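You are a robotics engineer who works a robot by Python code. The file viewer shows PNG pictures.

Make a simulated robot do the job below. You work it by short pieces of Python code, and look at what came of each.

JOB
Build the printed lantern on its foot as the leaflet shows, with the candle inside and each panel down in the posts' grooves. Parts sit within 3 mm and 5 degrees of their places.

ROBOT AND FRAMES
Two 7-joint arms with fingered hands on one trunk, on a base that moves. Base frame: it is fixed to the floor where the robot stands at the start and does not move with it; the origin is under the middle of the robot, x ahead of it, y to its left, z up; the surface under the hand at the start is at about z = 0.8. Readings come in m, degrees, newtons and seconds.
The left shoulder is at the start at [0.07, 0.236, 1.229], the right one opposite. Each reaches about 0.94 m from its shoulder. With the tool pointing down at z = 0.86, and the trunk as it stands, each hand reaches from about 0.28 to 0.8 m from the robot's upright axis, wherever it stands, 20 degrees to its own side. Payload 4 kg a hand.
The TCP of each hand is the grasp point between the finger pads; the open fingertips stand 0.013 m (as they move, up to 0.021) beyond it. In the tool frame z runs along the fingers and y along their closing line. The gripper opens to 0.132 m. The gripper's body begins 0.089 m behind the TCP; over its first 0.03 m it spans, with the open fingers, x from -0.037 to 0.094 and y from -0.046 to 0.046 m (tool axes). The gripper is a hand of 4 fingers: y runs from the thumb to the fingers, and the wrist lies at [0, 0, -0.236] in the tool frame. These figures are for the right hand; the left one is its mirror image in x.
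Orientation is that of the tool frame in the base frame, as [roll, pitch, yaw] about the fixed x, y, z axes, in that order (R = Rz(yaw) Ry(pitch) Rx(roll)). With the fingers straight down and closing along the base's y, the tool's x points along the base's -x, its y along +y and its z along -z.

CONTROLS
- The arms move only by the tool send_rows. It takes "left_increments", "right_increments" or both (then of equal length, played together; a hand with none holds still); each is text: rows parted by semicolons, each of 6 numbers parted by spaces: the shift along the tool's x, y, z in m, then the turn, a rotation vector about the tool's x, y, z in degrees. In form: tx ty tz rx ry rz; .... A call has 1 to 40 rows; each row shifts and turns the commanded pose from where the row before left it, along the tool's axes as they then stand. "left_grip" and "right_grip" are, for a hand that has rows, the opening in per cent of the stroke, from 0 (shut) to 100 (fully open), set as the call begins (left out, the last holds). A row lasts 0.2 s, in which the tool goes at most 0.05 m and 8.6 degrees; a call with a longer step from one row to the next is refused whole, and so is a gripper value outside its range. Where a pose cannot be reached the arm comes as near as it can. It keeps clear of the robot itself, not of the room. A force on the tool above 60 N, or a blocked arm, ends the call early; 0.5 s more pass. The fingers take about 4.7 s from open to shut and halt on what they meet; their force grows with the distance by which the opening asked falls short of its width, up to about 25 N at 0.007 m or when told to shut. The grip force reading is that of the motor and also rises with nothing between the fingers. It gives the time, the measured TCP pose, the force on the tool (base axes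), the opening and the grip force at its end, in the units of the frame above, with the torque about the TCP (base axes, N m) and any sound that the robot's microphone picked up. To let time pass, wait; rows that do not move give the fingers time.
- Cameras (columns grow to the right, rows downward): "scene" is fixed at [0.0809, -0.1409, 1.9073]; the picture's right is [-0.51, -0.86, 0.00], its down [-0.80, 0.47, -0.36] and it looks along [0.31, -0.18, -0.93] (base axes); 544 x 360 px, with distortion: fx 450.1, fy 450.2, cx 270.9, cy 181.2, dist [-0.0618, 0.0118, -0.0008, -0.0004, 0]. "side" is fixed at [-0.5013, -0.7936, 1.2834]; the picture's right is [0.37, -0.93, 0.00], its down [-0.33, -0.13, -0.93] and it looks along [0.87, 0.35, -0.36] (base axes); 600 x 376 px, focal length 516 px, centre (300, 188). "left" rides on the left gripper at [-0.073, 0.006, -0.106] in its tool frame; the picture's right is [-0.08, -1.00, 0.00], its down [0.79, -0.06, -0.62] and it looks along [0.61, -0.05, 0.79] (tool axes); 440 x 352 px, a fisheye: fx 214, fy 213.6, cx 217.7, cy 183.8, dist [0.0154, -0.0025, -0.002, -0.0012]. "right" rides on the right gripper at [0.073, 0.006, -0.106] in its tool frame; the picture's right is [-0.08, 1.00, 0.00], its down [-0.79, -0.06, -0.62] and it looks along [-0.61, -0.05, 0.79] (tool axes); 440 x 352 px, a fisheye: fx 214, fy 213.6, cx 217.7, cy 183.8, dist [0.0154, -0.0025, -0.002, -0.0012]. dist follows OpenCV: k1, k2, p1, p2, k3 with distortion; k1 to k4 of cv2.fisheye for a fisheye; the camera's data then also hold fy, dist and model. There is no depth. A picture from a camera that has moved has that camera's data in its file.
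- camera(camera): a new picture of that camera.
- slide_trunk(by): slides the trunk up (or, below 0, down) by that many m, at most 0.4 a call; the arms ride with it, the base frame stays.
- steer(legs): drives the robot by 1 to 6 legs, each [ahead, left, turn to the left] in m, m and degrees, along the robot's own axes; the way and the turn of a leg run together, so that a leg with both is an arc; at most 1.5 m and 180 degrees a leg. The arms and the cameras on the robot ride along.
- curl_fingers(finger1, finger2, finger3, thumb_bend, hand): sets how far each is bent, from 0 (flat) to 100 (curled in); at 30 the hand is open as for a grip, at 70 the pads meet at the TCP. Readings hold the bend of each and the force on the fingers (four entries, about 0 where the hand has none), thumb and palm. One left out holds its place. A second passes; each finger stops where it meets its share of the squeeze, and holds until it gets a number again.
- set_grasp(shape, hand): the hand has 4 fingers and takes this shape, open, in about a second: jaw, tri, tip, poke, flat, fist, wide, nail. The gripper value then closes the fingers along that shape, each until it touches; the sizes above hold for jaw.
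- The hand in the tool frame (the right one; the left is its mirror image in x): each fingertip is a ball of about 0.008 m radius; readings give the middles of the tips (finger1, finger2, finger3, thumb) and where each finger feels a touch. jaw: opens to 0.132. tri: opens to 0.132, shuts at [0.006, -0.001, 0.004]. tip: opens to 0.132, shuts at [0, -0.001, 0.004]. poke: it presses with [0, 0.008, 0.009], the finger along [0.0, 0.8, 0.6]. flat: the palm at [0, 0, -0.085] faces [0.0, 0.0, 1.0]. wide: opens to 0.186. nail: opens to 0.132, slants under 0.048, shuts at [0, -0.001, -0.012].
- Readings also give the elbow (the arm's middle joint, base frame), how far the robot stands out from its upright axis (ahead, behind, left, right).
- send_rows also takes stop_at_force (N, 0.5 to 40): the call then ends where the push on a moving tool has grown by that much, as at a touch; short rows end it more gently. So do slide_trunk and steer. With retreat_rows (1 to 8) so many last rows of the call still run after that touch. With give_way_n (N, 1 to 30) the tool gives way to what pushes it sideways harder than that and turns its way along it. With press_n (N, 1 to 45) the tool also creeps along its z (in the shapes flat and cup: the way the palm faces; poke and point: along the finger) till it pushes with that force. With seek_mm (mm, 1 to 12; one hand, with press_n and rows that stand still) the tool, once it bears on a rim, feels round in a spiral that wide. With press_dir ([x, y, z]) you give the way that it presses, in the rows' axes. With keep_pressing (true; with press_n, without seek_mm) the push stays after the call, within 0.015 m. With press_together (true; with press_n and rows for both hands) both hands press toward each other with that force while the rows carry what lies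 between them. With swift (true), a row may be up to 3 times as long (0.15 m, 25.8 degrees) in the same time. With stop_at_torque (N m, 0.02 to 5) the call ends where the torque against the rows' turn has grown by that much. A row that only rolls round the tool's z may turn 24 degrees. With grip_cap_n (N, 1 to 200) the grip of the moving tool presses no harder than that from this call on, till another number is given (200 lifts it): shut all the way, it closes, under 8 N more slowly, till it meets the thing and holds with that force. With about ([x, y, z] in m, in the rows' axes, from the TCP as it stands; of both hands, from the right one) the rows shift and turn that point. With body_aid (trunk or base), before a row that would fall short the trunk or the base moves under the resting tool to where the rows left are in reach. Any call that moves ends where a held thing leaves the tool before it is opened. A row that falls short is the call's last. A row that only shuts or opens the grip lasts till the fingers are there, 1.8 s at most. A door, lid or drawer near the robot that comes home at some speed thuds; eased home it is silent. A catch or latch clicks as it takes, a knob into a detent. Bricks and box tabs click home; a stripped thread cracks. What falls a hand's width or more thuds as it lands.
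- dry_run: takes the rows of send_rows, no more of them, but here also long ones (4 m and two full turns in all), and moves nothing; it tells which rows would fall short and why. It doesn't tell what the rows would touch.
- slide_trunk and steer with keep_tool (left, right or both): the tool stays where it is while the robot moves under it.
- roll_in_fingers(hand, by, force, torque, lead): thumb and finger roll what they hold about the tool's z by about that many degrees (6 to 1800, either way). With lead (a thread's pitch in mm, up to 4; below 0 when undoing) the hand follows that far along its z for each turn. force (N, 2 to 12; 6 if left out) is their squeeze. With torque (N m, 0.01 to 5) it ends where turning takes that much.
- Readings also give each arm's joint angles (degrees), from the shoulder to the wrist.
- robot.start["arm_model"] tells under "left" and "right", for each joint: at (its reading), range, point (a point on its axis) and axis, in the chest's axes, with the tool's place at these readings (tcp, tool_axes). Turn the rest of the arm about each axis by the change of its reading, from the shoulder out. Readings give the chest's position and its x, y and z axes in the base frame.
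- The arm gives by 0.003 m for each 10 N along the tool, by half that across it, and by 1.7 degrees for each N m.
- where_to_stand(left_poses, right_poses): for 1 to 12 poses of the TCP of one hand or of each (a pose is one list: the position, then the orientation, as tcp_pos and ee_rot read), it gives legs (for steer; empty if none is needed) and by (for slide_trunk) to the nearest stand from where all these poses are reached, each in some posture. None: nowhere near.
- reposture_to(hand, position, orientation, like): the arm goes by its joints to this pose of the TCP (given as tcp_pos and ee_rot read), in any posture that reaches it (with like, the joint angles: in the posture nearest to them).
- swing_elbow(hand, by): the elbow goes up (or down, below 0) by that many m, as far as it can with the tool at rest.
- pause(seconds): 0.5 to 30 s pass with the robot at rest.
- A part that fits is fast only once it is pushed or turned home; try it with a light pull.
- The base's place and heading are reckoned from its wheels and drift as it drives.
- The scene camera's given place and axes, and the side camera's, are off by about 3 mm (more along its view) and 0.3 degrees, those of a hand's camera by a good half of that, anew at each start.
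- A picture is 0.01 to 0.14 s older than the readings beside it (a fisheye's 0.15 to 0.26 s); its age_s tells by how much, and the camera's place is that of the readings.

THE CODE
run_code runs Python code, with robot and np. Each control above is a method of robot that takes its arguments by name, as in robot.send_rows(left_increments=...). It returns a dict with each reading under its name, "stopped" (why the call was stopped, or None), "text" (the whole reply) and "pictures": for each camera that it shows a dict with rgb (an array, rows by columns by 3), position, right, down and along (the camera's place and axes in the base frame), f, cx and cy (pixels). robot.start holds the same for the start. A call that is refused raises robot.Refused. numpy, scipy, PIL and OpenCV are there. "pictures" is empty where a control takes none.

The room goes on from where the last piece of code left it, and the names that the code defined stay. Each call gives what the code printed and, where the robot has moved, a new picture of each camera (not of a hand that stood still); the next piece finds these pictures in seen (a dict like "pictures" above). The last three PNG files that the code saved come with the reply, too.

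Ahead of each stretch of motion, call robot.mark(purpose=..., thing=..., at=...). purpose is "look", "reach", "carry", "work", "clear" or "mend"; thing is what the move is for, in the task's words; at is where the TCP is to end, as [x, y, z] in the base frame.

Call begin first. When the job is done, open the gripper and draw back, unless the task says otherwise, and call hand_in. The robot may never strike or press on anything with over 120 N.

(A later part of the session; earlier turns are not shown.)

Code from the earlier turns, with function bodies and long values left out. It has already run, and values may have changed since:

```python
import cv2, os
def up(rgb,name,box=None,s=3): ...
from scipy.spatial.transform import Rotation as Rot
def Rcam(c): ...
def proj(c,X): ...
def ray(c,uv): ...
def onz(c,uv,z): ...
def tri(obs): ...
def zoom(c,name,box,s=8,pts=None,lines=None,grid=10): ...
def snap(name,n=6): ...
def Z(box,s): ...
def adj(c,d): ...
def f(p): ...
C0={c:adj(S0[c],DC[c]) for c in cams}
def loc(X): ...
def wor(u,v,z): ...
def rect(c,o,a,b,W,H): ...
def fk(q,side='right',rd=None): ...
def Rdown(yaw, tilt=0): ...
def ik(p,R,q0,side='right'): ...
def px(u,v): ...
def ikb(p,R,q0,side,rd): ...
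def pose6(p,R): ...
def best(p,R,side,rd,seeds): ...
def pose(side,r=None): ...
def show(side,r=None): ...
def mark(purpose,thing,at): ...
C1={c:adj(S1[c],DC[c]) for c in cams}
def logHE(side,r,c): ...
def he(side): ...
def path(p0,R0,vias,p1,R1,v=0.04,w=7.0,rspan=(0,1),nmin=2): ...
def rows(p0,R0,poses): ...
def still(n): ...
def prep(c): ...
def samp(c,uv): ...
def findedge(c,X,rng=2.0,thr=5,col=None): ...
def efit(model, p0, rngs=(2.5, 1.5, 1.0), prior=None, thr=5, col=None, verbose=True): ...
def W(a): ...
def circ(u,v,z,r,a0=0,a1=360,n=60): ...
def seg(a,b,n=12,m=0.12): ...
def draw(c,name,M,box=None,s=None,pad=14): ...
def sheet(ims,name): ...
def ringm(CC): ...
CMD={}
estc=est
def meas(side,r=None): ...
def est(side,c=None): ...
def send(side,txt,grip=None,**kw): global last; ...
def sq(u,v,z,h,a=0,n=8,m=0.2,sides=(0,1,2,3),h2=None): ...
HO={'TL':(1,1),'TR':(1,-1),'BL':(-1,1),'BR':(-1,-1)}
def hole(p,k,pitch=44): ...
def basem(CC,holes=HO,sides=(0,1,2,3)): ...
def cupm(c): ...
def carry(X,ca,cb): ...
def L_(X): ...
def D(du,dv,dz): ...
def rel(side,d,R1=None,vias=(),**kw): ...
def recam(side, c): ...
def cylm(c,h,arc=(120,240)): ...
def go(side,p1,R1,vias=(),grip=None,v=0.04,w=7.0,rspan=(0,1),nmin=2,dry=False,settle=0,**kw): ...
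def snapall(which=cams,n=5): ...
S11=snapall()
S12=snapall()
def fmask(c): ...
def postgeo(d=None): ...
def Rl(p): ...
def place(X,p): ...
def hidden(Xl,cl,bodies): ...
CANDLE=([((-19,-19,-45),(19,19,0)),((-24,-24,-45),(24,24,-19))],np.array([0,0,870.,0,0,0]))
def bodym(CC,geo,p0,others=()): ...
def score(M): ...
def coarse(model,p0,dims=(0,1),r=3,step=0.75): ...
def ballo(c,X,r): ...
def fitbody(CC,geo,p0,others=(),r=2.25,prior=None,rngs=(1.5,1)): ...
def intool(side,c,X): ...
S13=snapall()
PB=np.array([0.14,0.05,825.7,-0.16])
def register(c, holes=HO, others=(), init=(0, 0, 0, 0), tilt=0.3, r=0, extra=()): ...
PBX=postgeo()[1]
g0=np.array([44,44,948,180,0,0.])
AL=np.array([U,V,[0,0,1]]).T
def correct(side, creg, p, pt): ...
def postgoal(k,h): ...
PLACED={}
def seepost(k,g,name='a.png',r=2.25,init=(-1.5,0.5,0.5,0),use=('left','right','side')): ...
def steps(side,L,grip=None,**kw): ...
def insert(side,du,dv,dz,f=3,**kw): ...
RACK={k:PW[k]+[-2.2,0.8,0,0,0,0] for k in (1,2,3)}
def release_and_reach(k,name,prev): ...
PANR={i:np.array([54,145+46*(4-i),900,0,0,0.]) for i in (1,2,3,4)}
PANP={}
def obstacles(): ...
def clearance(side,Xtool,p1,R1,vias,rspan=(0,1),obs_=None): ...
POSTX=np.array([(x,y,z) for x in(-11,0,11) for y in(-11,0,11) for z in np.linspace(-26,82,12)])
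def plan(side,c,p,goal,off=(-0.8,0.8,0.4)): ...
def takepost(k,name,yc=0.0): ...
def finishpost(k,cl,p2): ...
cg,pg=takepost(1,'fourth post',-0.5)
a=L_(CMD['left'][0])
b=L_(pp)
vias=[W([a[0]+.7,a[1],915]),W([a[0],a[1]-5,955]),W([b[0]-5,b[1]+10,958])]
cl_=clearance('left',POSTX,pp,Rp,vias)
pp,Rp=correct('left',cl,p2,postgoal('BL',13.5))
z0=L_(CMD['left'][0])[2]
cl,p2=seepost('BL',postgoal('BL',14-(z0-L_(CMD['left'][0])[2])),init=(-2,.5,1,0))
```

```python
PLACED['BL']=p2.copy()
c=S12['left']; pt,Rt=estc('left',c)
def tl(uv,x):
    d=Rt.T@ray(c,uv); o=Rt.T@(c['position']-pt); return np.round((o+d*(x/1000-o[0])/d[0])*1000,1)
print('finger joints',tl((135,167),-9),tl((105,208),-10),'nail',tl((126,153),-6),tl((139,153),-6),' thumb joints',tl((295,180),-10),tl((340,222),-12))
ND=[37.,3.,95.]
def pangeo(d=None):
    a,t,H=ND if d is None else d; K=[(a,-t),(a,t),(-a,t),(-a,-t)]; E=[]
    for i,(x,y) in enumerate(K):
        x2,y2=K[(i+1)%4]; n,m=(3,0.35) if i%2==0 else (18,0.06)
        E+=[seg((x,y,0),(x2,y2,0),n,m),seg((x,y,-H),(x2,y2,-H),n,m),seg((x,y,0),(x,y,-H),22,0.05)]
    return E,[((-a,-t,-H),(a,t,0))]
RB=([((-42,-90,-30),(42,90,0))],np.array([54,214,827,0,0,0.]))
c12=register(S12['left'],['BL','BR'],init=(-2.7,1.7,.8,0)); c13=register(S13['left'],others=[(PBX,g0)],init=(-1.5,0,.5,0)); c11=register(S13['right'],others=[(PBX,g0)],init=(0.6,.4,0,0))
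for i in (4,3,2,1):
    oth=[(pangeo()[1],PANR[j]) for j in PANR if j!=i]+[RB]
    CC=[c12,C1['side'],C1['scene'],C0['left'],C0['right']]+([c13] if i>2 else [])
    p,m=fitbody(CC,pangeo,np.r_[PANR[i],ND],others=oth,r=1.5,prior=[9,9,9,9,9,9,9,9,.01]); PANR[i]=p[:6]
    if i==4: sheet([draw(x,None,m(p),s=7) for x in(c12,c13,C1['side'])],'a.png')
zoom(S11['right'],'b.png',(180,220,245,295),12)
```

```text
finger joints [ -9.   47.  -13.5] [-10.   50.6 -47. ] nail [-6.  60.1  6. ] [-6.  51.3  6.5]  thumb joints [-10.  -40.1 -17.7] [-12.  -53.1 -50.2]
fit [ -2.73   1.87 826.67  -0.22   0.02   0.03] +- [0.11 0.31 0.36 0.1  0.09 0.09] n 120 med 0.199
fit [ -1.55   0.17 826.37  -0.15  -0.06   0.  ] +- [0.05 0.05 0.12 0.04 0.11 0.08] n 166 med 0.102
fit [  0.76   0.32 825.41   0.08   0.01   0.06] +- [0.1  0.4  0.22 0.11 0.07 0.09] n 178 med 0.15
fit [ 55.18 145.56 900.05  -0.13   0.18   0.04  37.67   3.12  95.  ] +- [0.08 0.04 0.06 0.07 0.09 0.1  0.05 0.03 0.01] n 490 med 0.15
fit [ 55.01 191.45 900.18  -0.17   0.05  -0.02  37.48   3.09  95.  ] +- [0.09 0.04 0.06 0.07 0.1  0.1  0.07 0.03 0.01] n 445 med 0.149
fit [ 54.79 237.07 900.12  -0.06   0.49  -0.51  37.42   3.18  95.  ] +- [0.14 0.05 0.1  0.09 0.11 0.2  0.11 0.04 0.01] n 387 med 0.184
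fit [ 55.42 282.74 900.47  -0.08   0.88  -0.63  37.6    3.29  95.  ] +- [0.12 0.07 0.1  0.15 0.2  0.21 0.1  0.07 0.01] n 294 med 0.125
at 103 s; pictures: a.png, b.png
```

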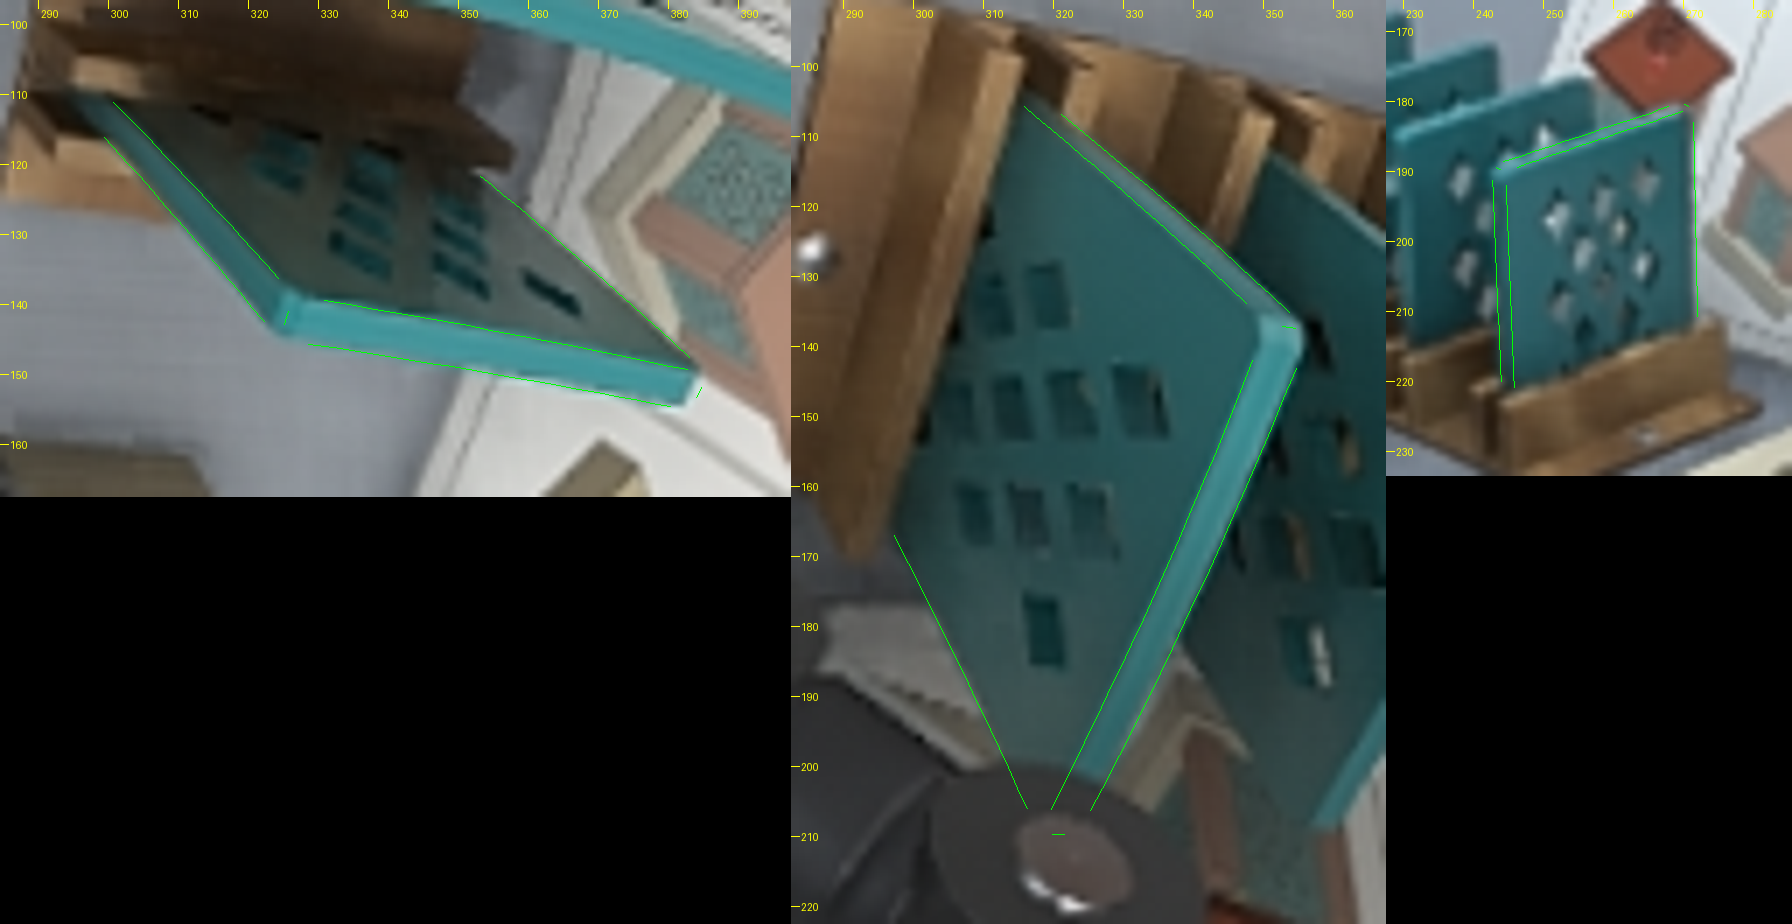

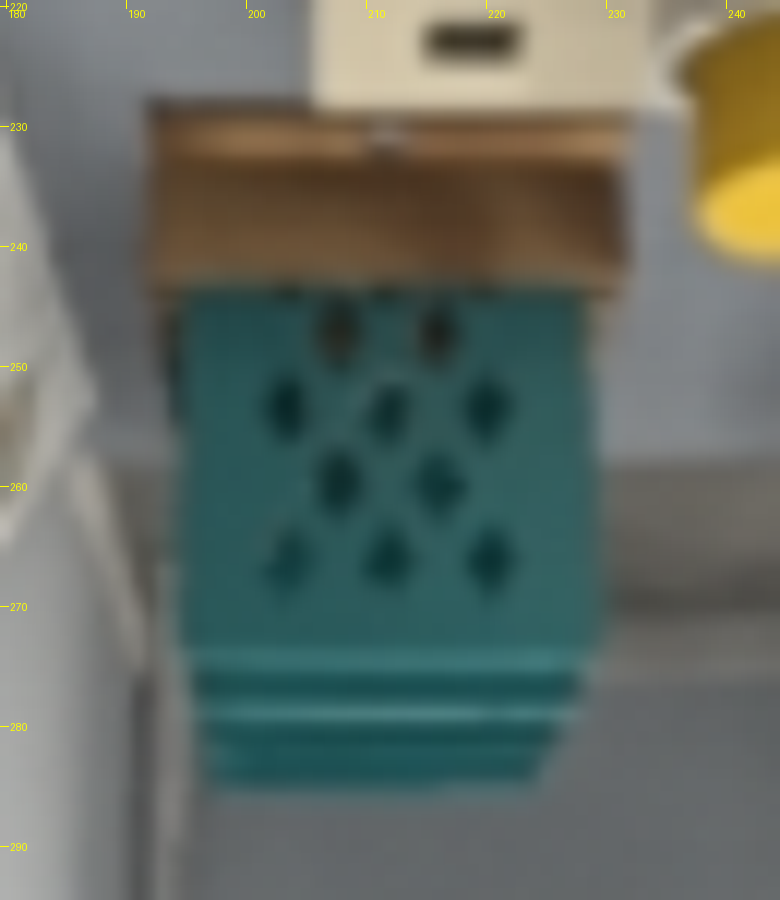

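```python
ND=[37.5,3.05,95.]; PANB=pangeo()[1]
for i in PANR: PANR[i][3:]=[-0.15,0,0]
p0=L_(CMD['left'][0]); RP=Rdown(158)
mark('clear','fourth post',W([p0[0],p0[1]+8,958]))
send('left',still(1),grip=31)
go('left',W([p0[0]+2,p0[1]+8,958]),Rdown(74),vias=[W([p0[0],p0[1],945])],v=0.025,rspan=(.5,1))
mark('reach','first panel',W([53.5,146,895]))
last=robot.set_grasp(shape='jaw',hand='left')
r=go('left',W([53.5,146,925]),RP,vias=[W([-10,100,975]),W([53.5,146,965])],grip=15,w=7.5,rspan=(0,.92),settle=2)
print(r['left_fingertips'])
S14=snapall(); c=S14['left']
oth=[(PANB,PANR[j]) for j in PANR if j!=4]+[RB]
p,m=fitbody([c],pangeo,PANR[4]+[-1.5,.5,.5,0,0,0],others=oth,r=3,prior=[9,9,.3,9,9,9])
print(intool('left',c,place(np.array([0,0,-9.5]),p)))
draw(c,'a.png',m(p),pad=50,s=5)
```

```text
t 104.2 stop None | loc [-43.1  42.8 894.8] rot [176.6, 0.5, -110.6] F [0.2, 0.2, 0.0] M [-0.02, -0.03, 0.02] w 0.0408 g 0.0 ff [0.0, 0.0, 0.0, 0.0, 0.0, 0.0]
   cmd [-43.5  42.9 894.6] meas [-43.5  42.9 894.7] [ 176.55    0.57 -110.65]
t 105.5 stop None | loc [-41.6  51.3 958.8] rot [179.7, -0.1, -106.2] F [0.0, 0.7, 0.2] M [0.0, 0.01, 0.0] w 0.0408 g 0.1 ff [0.0, 0.1, 0.0, 0.0, 0.0, 0.0]
   cmd [-41.5  50.9 958. ] meas [-41.8  51.4 959. ] [ 179.71   -0.11 -106.18]
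t 109.7 stop None | loc [ 54.1 146.2 925.2] rot [-179.8, 0.2, -22.0] F [0.2, -0.6, 0.6] M [0.01, -0.02, 0.0] w 0.0179 g 0.0 ff [0.1, 0.0, 0.0, 0.0, 0.1, 0.0]
   cmd [ 53.5 146.  925. ] meas [ 54.  147.5 925.3] [-179.81    0.19  -22.02]
[[-0.0226, 0.0178, 0.0046], [-0.0007, 0.0178, 0.0064], [0.0234, 0.0182, 0.0059], [-0.0002, -0.0187, 0.0041]]
fit [ 55.07 148.09 900.47  -0.    -0.35   4.69] +- [0.28 0.05 0.32 0.12 0.14 1.1 ] n 91 med 0.2
[ 0.4384  0.9011 34.4437]
at 110 s; pictures: scene, left, side, a.png
```

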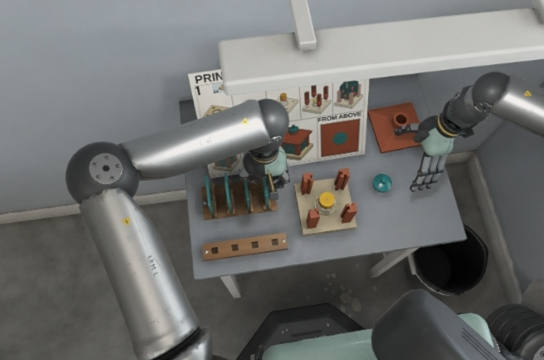

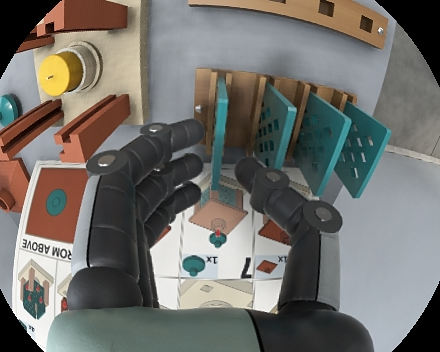

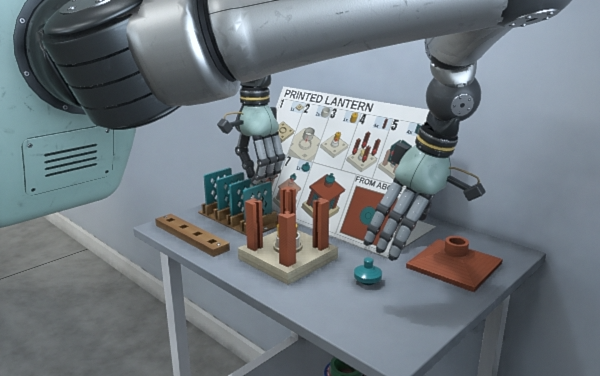

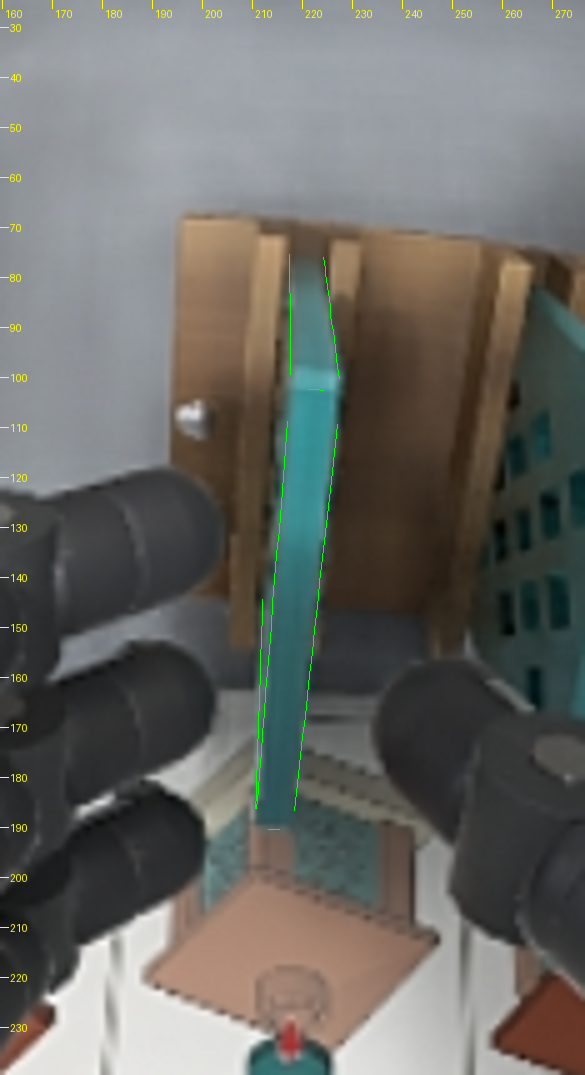

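```python
POSTS=lambda: [(PBX,x) for x in PLACED.values()]
cl=register(S14['left'],['none'][:0],others=POSTS(),init=(-1,1.5,.8,0))
p3,m=fitbody([c],pangeo,PANR[3]+[-1,2,.5,0,0,0],others=[(PANB,PANR[j]) for j in PANR if j!=3]+[RB],r=3,prior=[9,9,.3,9,9,.1])
p,m=fitbody([c],pangeo,PANR[4]+[-1,2.5,.5,0,0,0],others=oth,r=0,prior=[9,9,.1,9,9,.02])
q=intool('left',c,place(np.array([0,0,-9.5]),p)); q2=intool('left',cl,place(np.array([0,0,-9.5]),PANR[4])); q3=intool('left',c,place(np.array([0,-46,-9.5]),p3))
print(q,q2,q3,he('left')[0])
q=np.array([np.median([q[0],q2[0],q3[0]]),q[1],q[2]])
pc,R=CMD['left']; r=go('left',pc+R@(q-[0,0.3,4.5])/1000,RP,v=0.01)
r=send('left',still(2),grip=0,grip_cap_n=18); print(r['left_fingertips'],r.get('left_touch'),r['left_mean force'])
S15=snapall(); cg=S15['left']
pg,m=fitbody([cg],pangeo,p,others=oth,r=2.25,prior=[9,9,.1,9,9,.02])
print(intool('left',cg,place(np.array([0,0,-9.5]),pg)))
draw(cg,'a.png',m(pg),pad=50,s=5)
```

```text
fit [ -1.05   2.19 825.94  -0.32  -0.    -0.  ] +- [0.23 0.19 0.37 0.1  0.1  0.1 ] n 52 med 0.094
fit [ 54.18 193.83 900.65  -0.25   0.03  -0.  ] +- [0.15 0.13 0.29 0.2  0.24 0.1 ] n 73 med 0.082
fit [ 53.47 148.04 900.53  -0.04  -0.09   0.  ] +- [0.13 0.05 0.1  0.08 0.09 0.02] n 93 med 0.181
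[-0.3876  0.9051 34.4133] [ 0.5442  1.3933 34.6511] [ 0.1277  1.0904 34.3193] [-0.0734  0.0067 -0.1063]
t 111.0 stop None | loc [ 54.9 145.9 896.6] rot [-179.8, 0.1, -22.0] F [-0.3, 0.2, 0.8] M [0.0, 0.01, -0.01] w 0.0179 g 0.1 ff [0.1, 0.0, 0.1, 0.1, 0.0, 0.0]
   cmd [ 53.8 145.9 895.2] meas [ 54.6 146.6 896.2] [-179.79    0.14  -22.02]
t 112.6 stop None | loc [ 54.8 145.8 896.6] rot [-179.9, 0.1, -22.0] F [-0.4, 0.6, -0.1] M [-0.04, -0.01, -0.01] w 0.0 g 18.0 ff [5.4, 6.3, 5.8, 0.1, 17.1, 0.0]
   cmd [ 54.1 146.2 895.6] meas [ 54.5 146.5 896.3] [-179.87    0.13  -22.03]
[[-0.023, 0.0083, 0.0049], [-0.0004, 0.0081, 0.0065], [0.0236, 0.008, 0.0047], [0.0002, -0.0099, 0.0037]] [[-0.0228, 0.0027, 0.0056], [-0.0001, 0.0025, 0.0065], [0.0232, 0.0013, 0.0052], [-0.0003, -0.0032, 0.0039]] [-0.23, 0.04, 0.21]
fit [ 53.37 147.01 900.45  -0.03   0.46   0.  ] +- [0.13 0.04 0.16 0.08 0.1  0.02] n 92 med 0.228
[-0.8234  0.095   4.9473]
at 113 s; pictures: scene, left, side, a.png
```

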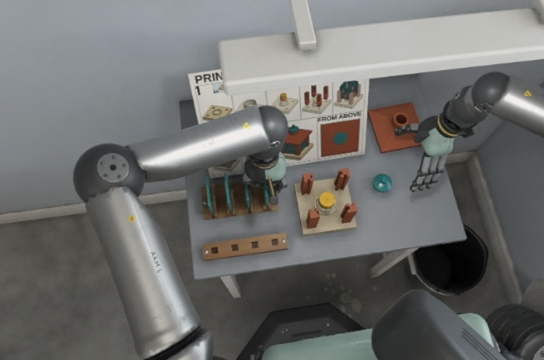

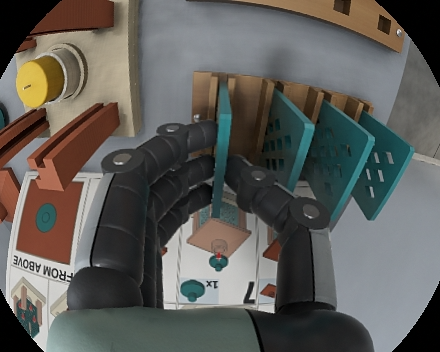

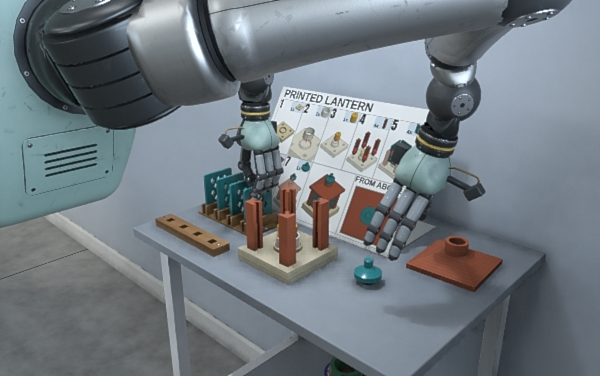

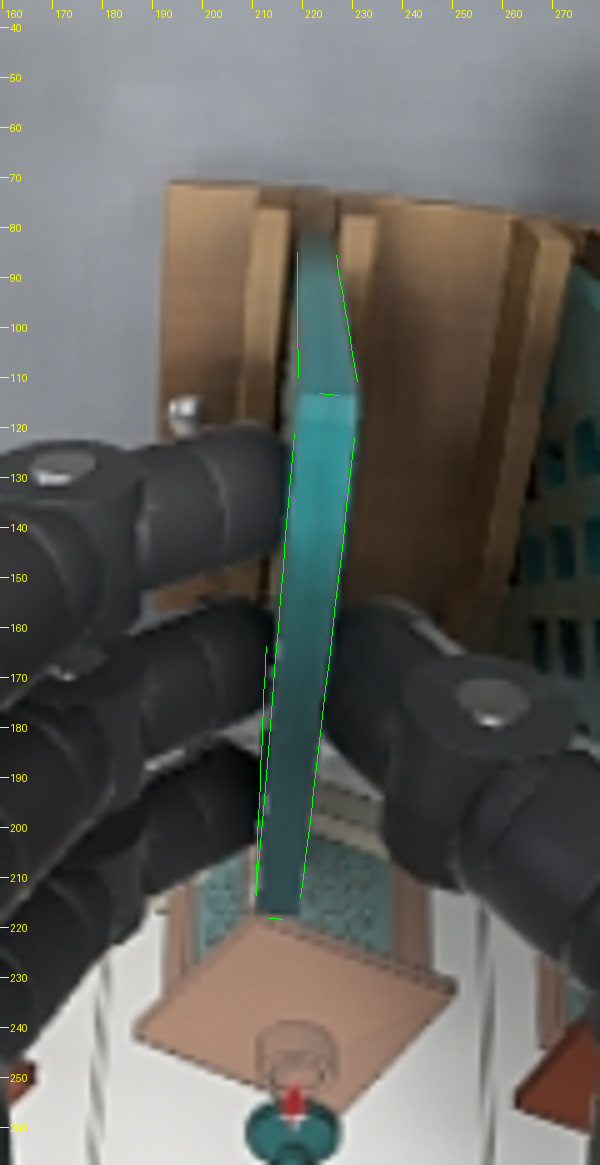

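```python
SLOT={'L':('TL','BL',0),'R':('TR','BR',0),'F':('TR','TL',-90),'N':('BR','BL',-90)}
def pangoal(k,h,posts=None):
    posts=posts or PLACED; a,b=posts[SLOT[k][0]],posts[SLOT[k][1]]
    def groove(p,o):
        d=(o-p)[:3]@Rl(p); e=np.zeros(3); e[np.argmax(d[:2])]=8.5; return place(e,p)
    ga,gb=groove(a,b),groove(b,a); m=(ga+gb)/2; d=ga-gb
    return np.array([m[0],m[1],921.7+ND[2]+h,np.degrees(np.arctan2(d[1],d[0])),0,0])
PANX=np.array([(x,y,z) for x in np.linspace(-37.5,37.5,9) for y in(-3,3) for z in np.linspace(-5,91,9)])
def carrypan(i,k,name,cg,pg):
    PANR.pop(i,None)
    pp,Rp=plan('left',cg,pg,pangoal(k,10),off=(-1.3,.7,.8)); a=L_(CMD['left'][0]); b=L_(pp)
    vias=[W([a[0],a[1],945]),W([a[0]*.85+b[0]*.15,a[1]*.85+b[1]*.15,1045]),W([b[0],b[1],1043])]
    rs=(0.3,0.97); cl_=clearance('left',PANX,pp,Rp,vias,rs); print(cl_); assert cl_[0]>7
    assert go('left',pp,Rp,vias=vias,rspan=rs,w=8.4,dry=True)
    mark('carry',name,pp-[0,0,.106])
    r=go('left',pp,Rp,vias=vias,rspan=rs,w=8.4,settle=2,v=0.035); print('elbow',L_(np.array(r['left_elbow'])))
print(pangoal('L',10))
carrypan(4,'L','first panel',cg,pg)
S16=snapall()
sheet([zoom(S16['left'],None,(120,20,280,240),5),zoom(S16['side'],None,(230,120,340,280),7)],'a.png')
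```

```text
[   0.6851   43.7134 1026.7      -0.7032    0.        0.    ]
(np.float64(9.6), array([   0.,   45., 1023.]), array([ 45.,  43., 922.]))
8 rows: every row is in reach
t 114.9 stop None | loc [  -0.7   44.9 1022.3] rot [179.6, 0.0, -22.5] F [0.6, 0.4, -2.1] M [0.02, -0.02, 0.01] w 0.0 g 18.6 ff [5.4, 6.3, 5.6, 0.1, 17.2, 0.0]
   cmd [   0.2   44.5 1022.9] meas [  -0.9   45.2 1022.3] [179.58   0.02 -22.5 ]
elbow [ -87.759   319.1213 1401.9   ]
at 115 s; pictures: scene, left, side, a.png
```

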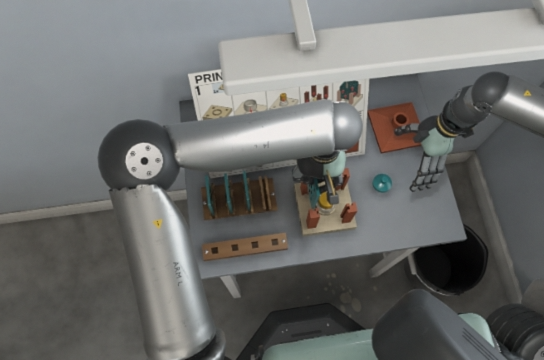

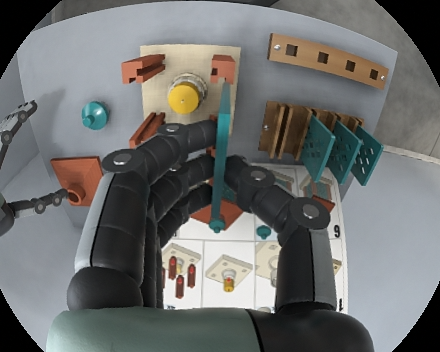

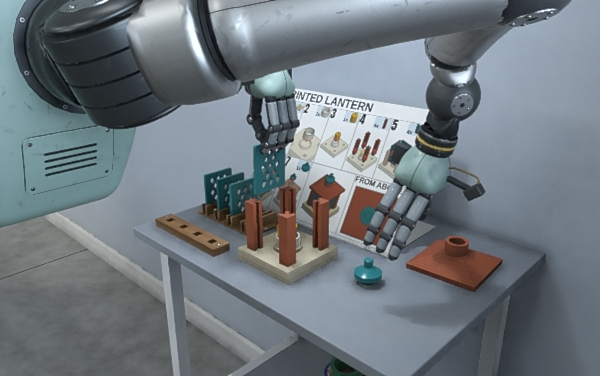

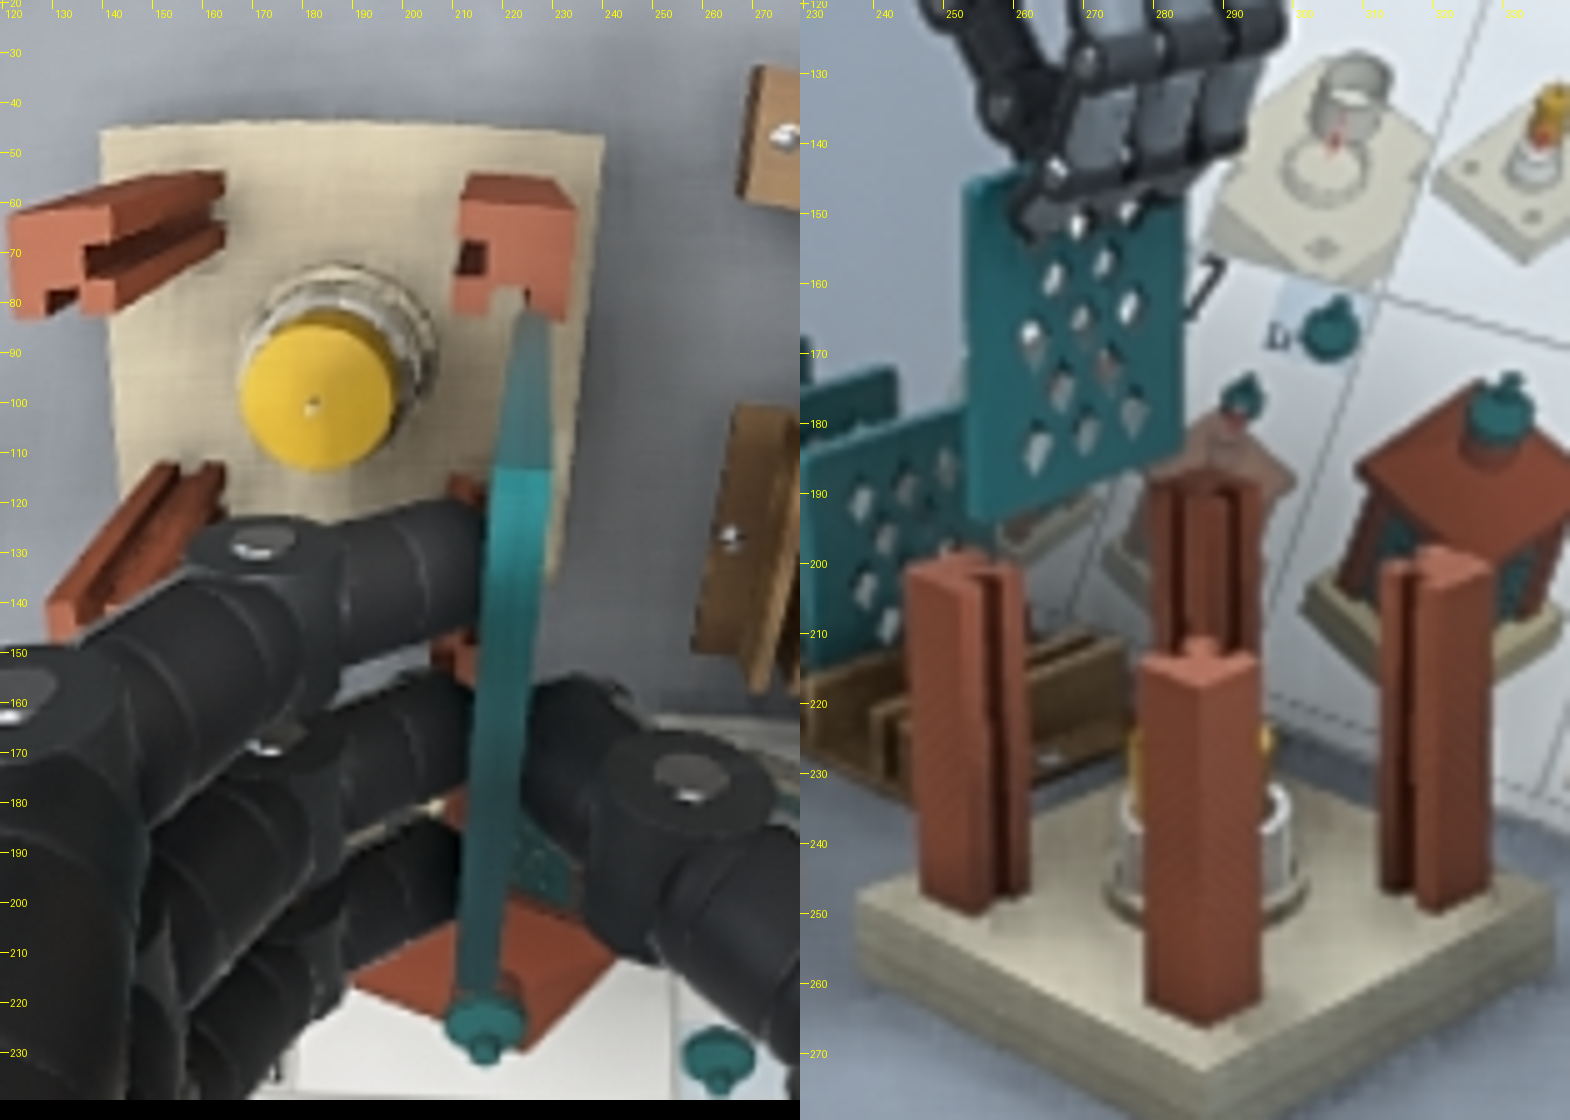

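```python
def jawmask(c):
    m=np.zeros((352,440),np.uint8)
    cv2.fillPoly(m,[np.array([(70,352),(85,180),(102,148),(128,146),(158,121),(212,117),(214,150),(208,205),(175,235),(165,300)]),np.array([(226,153),(245,153),(275,167),(332,200),(345,352),(270,352),(285,245),(225,195)]),np.array([(0,303),(440,303),(440,352),(0,352)])],1)
    c['mask']=m>0; return c
CP=[]
for S_ in (S14,S16):
    CP+=[register(jawmask(S_['left']),[],others=POSTS(),init=(-1,1.5,.8,0)),register(S_['right'],[],others=POSTS(),init=(-.5,.8,0,0)),S_['side']]
CP.append(S14['scene'])
for k in PLACED:
    g=PLACED[k].copy(); g[2]=921.7; g[4:]=0
    oth=[(PBX,PLACED[j]) for j in PLACED if j!=k]+[CANDLE,(PANB,pangoal('L',10))]
    print(k,end=' '); PLACED[k],m=fitbody(CP,postgeo,g,others=oth,r=0,rngs=(1.2,.8),prior=[9,9,9,9,.01,.01])
```

```text
fit [ -1.05   2.19 825.94  -0.32  -0.    -0.  ] +- [0.23 0.19 0.37 0.1  0.1  0.1 ] n 52 med 0.094
fit [ -1.22   1.28 825.13   0.28  -0.    -0.01] +- [0.11 0.66 0.41 0.17 0.1  0.1 ] n 57 med 0.076
fit [ -1.13   0.34 827.03  -0.02  -0.     0.  ] +- [0.12 0.11 0.46 0.13 0.1  0.1 ] n 67 med 0.168
fit [ -1.28   1.7  825.16   0.33  -0.01   0.03] +- [0.11 0.63 0.39 0.15 0.1  0.1 ] n 61 med 0.093
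TL fit [ 44.98  43.52 921.47 179.81  -0.    -0.  ] +- [0.03 0.05 0.06 0.17 0.01 0.01] n 684 med 0.233
TR fit [ 43.65 -44.34 921.54  89.07   0.    -0.  ] +- [0.04 0.05 0.05 0.23 0.01 0.01] n 775 med 0.196
BR fit [-43.51 -42.96 921.55   0.39   0.    -0.  ] +- [0.03 0.05 0.05 0.17 0.01 0.01] n 820 med 0.216
BL fit [-44.14  44.7  921.66 -90.29  -0.    -0.  ] +- [0.03 0.04 0.06 0.16 0.01 0.01] n 927 med 0.219
at 115 s; pictures: none, as the robot has not moved
```

```python
def register2(c,others=(),init=(0,0,0,0),tilt=0.15):
    p0=np.r_[PB+init,0,0]; PB6=np.r_[PB,0,0]; inv=lambda X:(X-PB6[:3])@Rl(PB6)
    cl=L_(c['position'])-init[:3]; E=[]
    bodies=POSTS()+[CANDLE]+[(PANB,x) for x in PANP.values()]+list(others)
    for X in [L_(X) for X in sq(*PB[:3],68.05,PB[3],24,0.05)]+[place(X,q) for q in PLACED.values() for X in postgeo()[0]]:
        ok=~hidden(X,cl,bodies)
        if ok.sum()>=2: E.append(inv(X[ok]))
    m=lambda p:[(c,W(place(X,p))) for X in E]
    p=efit(m,p0,rngs=(2,1.2,0.9),prior=[9,9,2,2,tilt,tilt])
    Rw=AL@Rl(PB6)@Rl(p).T@AL.T
    c2=dict(c); c2['position']=W(PB[:3])+Rw@(c['position']-W(p[:3]))
    for k in('right','down','along'): c2[k]=Rw@c[k]
    c2['reg']=p; return c2
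def seepan(k,g,name='a.png',search=True,fitH=False):
    S=snapall(); g=np.array(g,float)
    c=jawmask(S['left']); c0=register(c,[],others=POSTS()+[(PANB,g)]+[(PANB,x) for x in PANP.values()],init=(-1,1,.6,0))
    cl=register2(c,[(PANB,g)],init=c0['reg'][:4]-PB); cl.pop('mask'); cs=S['side']
    oth=POSTS()+[CANDLE]+[(PANB,x) for x in PANP.values()]
    m=bodym([cl,cs],pangeo,g,oth); ax=(1,4) if k in 'LR' else (0,5)
    if search: g=coarse(m,g,dims=ax,r=2.5,step=0.5); g=coarse(m,g,dims=(1-ax[0],2),r=2,step=1)
    if fitH: p,m=fitbody([cl,cs],pangeo,np.r_[g,ND],others=oth,r=0,rngs=(1.5,1,.8),prior=[9,9,9,9,9,9,.01,.01,9])
    else: p,m=fitbody([cl,cs],pangeo,g,others=oth,r=0,rngs=(1.5,1,.8))
    G=pangoal(k,0)
    for sx in(-1,1):
        e=np.array([sx*35.5,0,-ND[2]]); print('corner',sx,np.round(place(e,p)-place(e,G),2))
    MM=m(p)
    for q in PLACED.values(): MM=MM+bodym([cl,cs],postgeo,q,oth+[(PANB,p[:6])])(q)
    sheet([draw(cl,None,MM,box=(175,40,265,225),s=6),draw(cs,None,MM,s=7)],name)
    return cl,p
cl,p=seepan('L',pangoal('L',10),fitH=True)
```

```text
fit [ -1.13   0.35 826.96  -0.01  -0.     0.  ] +- [0.12 0.11 0.46 0.13 0.1  0.1 ] n 67 med 0.17
fit [ -1.07   0.23 826.85  -0.03  -0.19   0.01] +- [0.06 0.06 0.18 0.03 0.05 0.05] n 430 med 0.15
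fit [  -0.7    44.22 1026.82   -0.31    2.57   -0.85   37.5     3.04   94.99] +- [0.12 0.04 0.19 0.08 0.07 0.12 0.01 0.01 0.29] n 188 med 0.186
corner -1 [0.29 4.04 9.71]
corner 1 [ 0.29  4.7  10.75]
at 115 s; pictures: a.png
```

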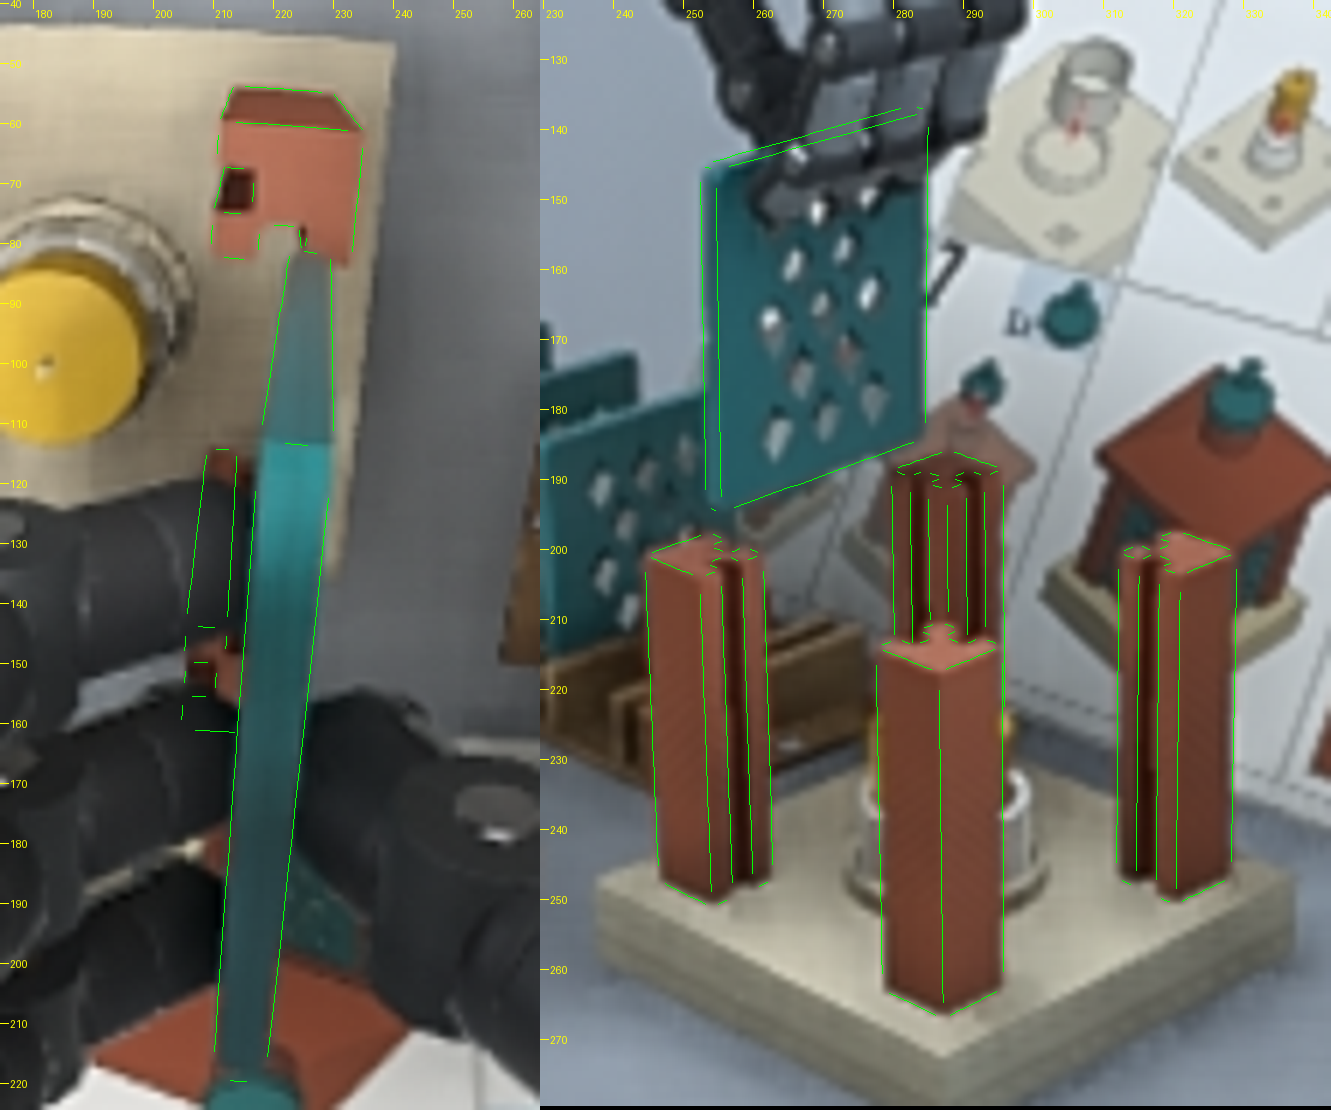

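```python
p=p[:6].copy(); p[5]=-0.6; p[0]+=0.3
pp,Rp=correct('left',cl,p,pangoal('L',3.5))
r=go('left',pp,Rp,v=0.006,settle=2)
cl,p=seepan('L',pangoal('L',3.5))
```

```text
t 115.8 stop None | loc [   0.9   44.2 1016.7] rot [177.2, 0.4, -23.5] F [0.9, -0.2, -0.6] M [0.0, 0.01, -0.03] w 0.0 g 18.1 ff [5.4, 6.3, 5.6, 0.1, 17.4, 0.0]
   cmd [   0.6   44.4 1016.1] meas [  -0.3   44.5 1016.8] [177.16   0.44 -23.49]
fit [ -2.68   0.41 827.26  -0.21  -0.01   0.  ] +- [0.12 0.1  0.46 0.12 0.1  0.1 ] n 67 med 0.201
fit [ -2.61   0.39 827.84  -0.08   0.02  -0.01] +- [0.06 0.06 0.17 0.03 0.05 0.05] n 430 med 0.157
fit [   1.45   44.13 1019.75   -1.4     0.21    0.26] +- [0.19 0.04 0.15 0.08 0.07 0.16] n 173 med 0.148
corner -1 [0.6  0.7  3.22]
corner 1 [0.59 0.05 2.89]
at 116 s; pictures: scene, left, side, a.png
```

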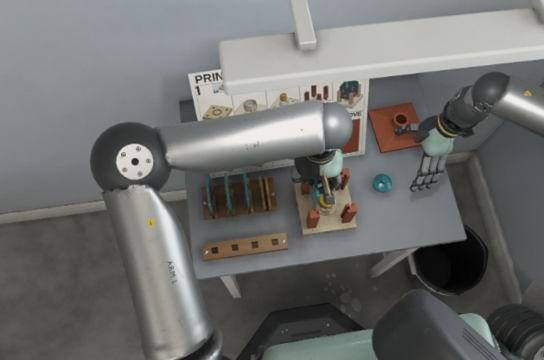

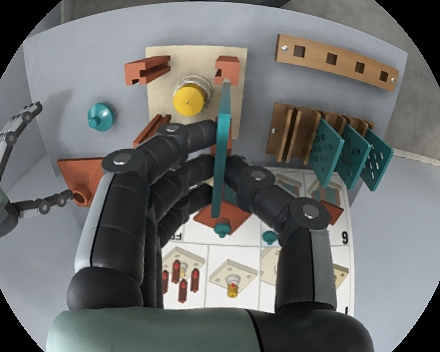

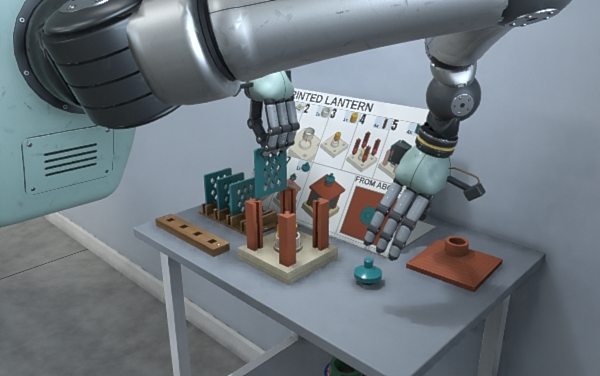

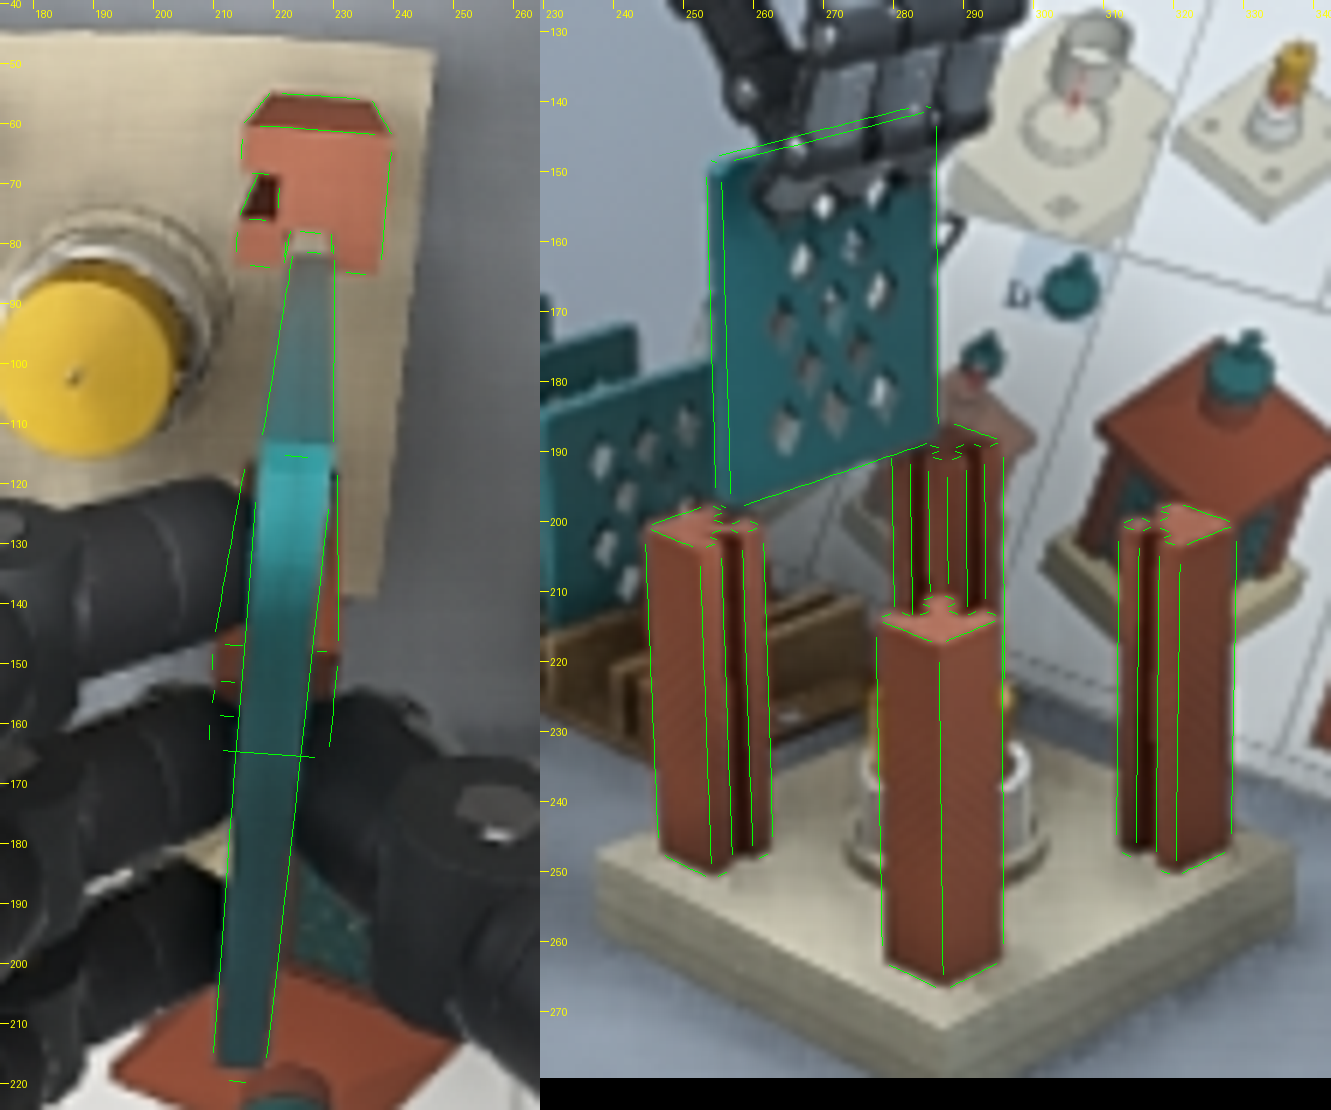

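```python
def slide(du,dv,dyaw,dz,f=3):
    zs=[0.3,1.3,2.8,4.8,7.8]
    while zs[-1]<dz-3.5: zs.append(min(zs[-1]+4.9,dz-3))
    zs+=[dz-1,dz+1,dz+2.5]
    p,R=CMD['left']; R1=Rot.from_euler('z',dyaw,degrees=True).as_matrix()@R
    z0=p[2]; r=send('left',rows(p,R,[(p+D(du,dv,-z),R1) for z in zs]),stop_at_force=f); return (z0-CMD['left'][0][2])*1000
dz=slide(-0.3,-0.4,0.4,99); print(dz)
S=snapall(); sheet([zoom(S['left'],None,(100,0,330,260),4),zoom(S['side'],None,(230,140,340,280),7),zoom(S['right'],None,(195,170,310,300),6)],'a.png')
```

```text
t 121.6 stop stopped in row 26 (left hand): the force on the tool changed by as much as was asked; the commanded pose now lies on the row's line, as far along as the tool got | loc [  1.5  42.9 916.3] rot [177.2, 0.5, -23.0] F [-1.3, 0.1, -0.4] M [0.0, -0.04, 0.0] w 0.0 g 18.1 ff [5.6, 7.0, 5.5, 0.0, 18.2, 0.0]
   cmd [ -0.   44.1 914.9] meas [  0.7  43.3 916.2] [177.21   0.47 -22.99]
100.16579805763182
at 122 s; pictures: scene, left, side
```

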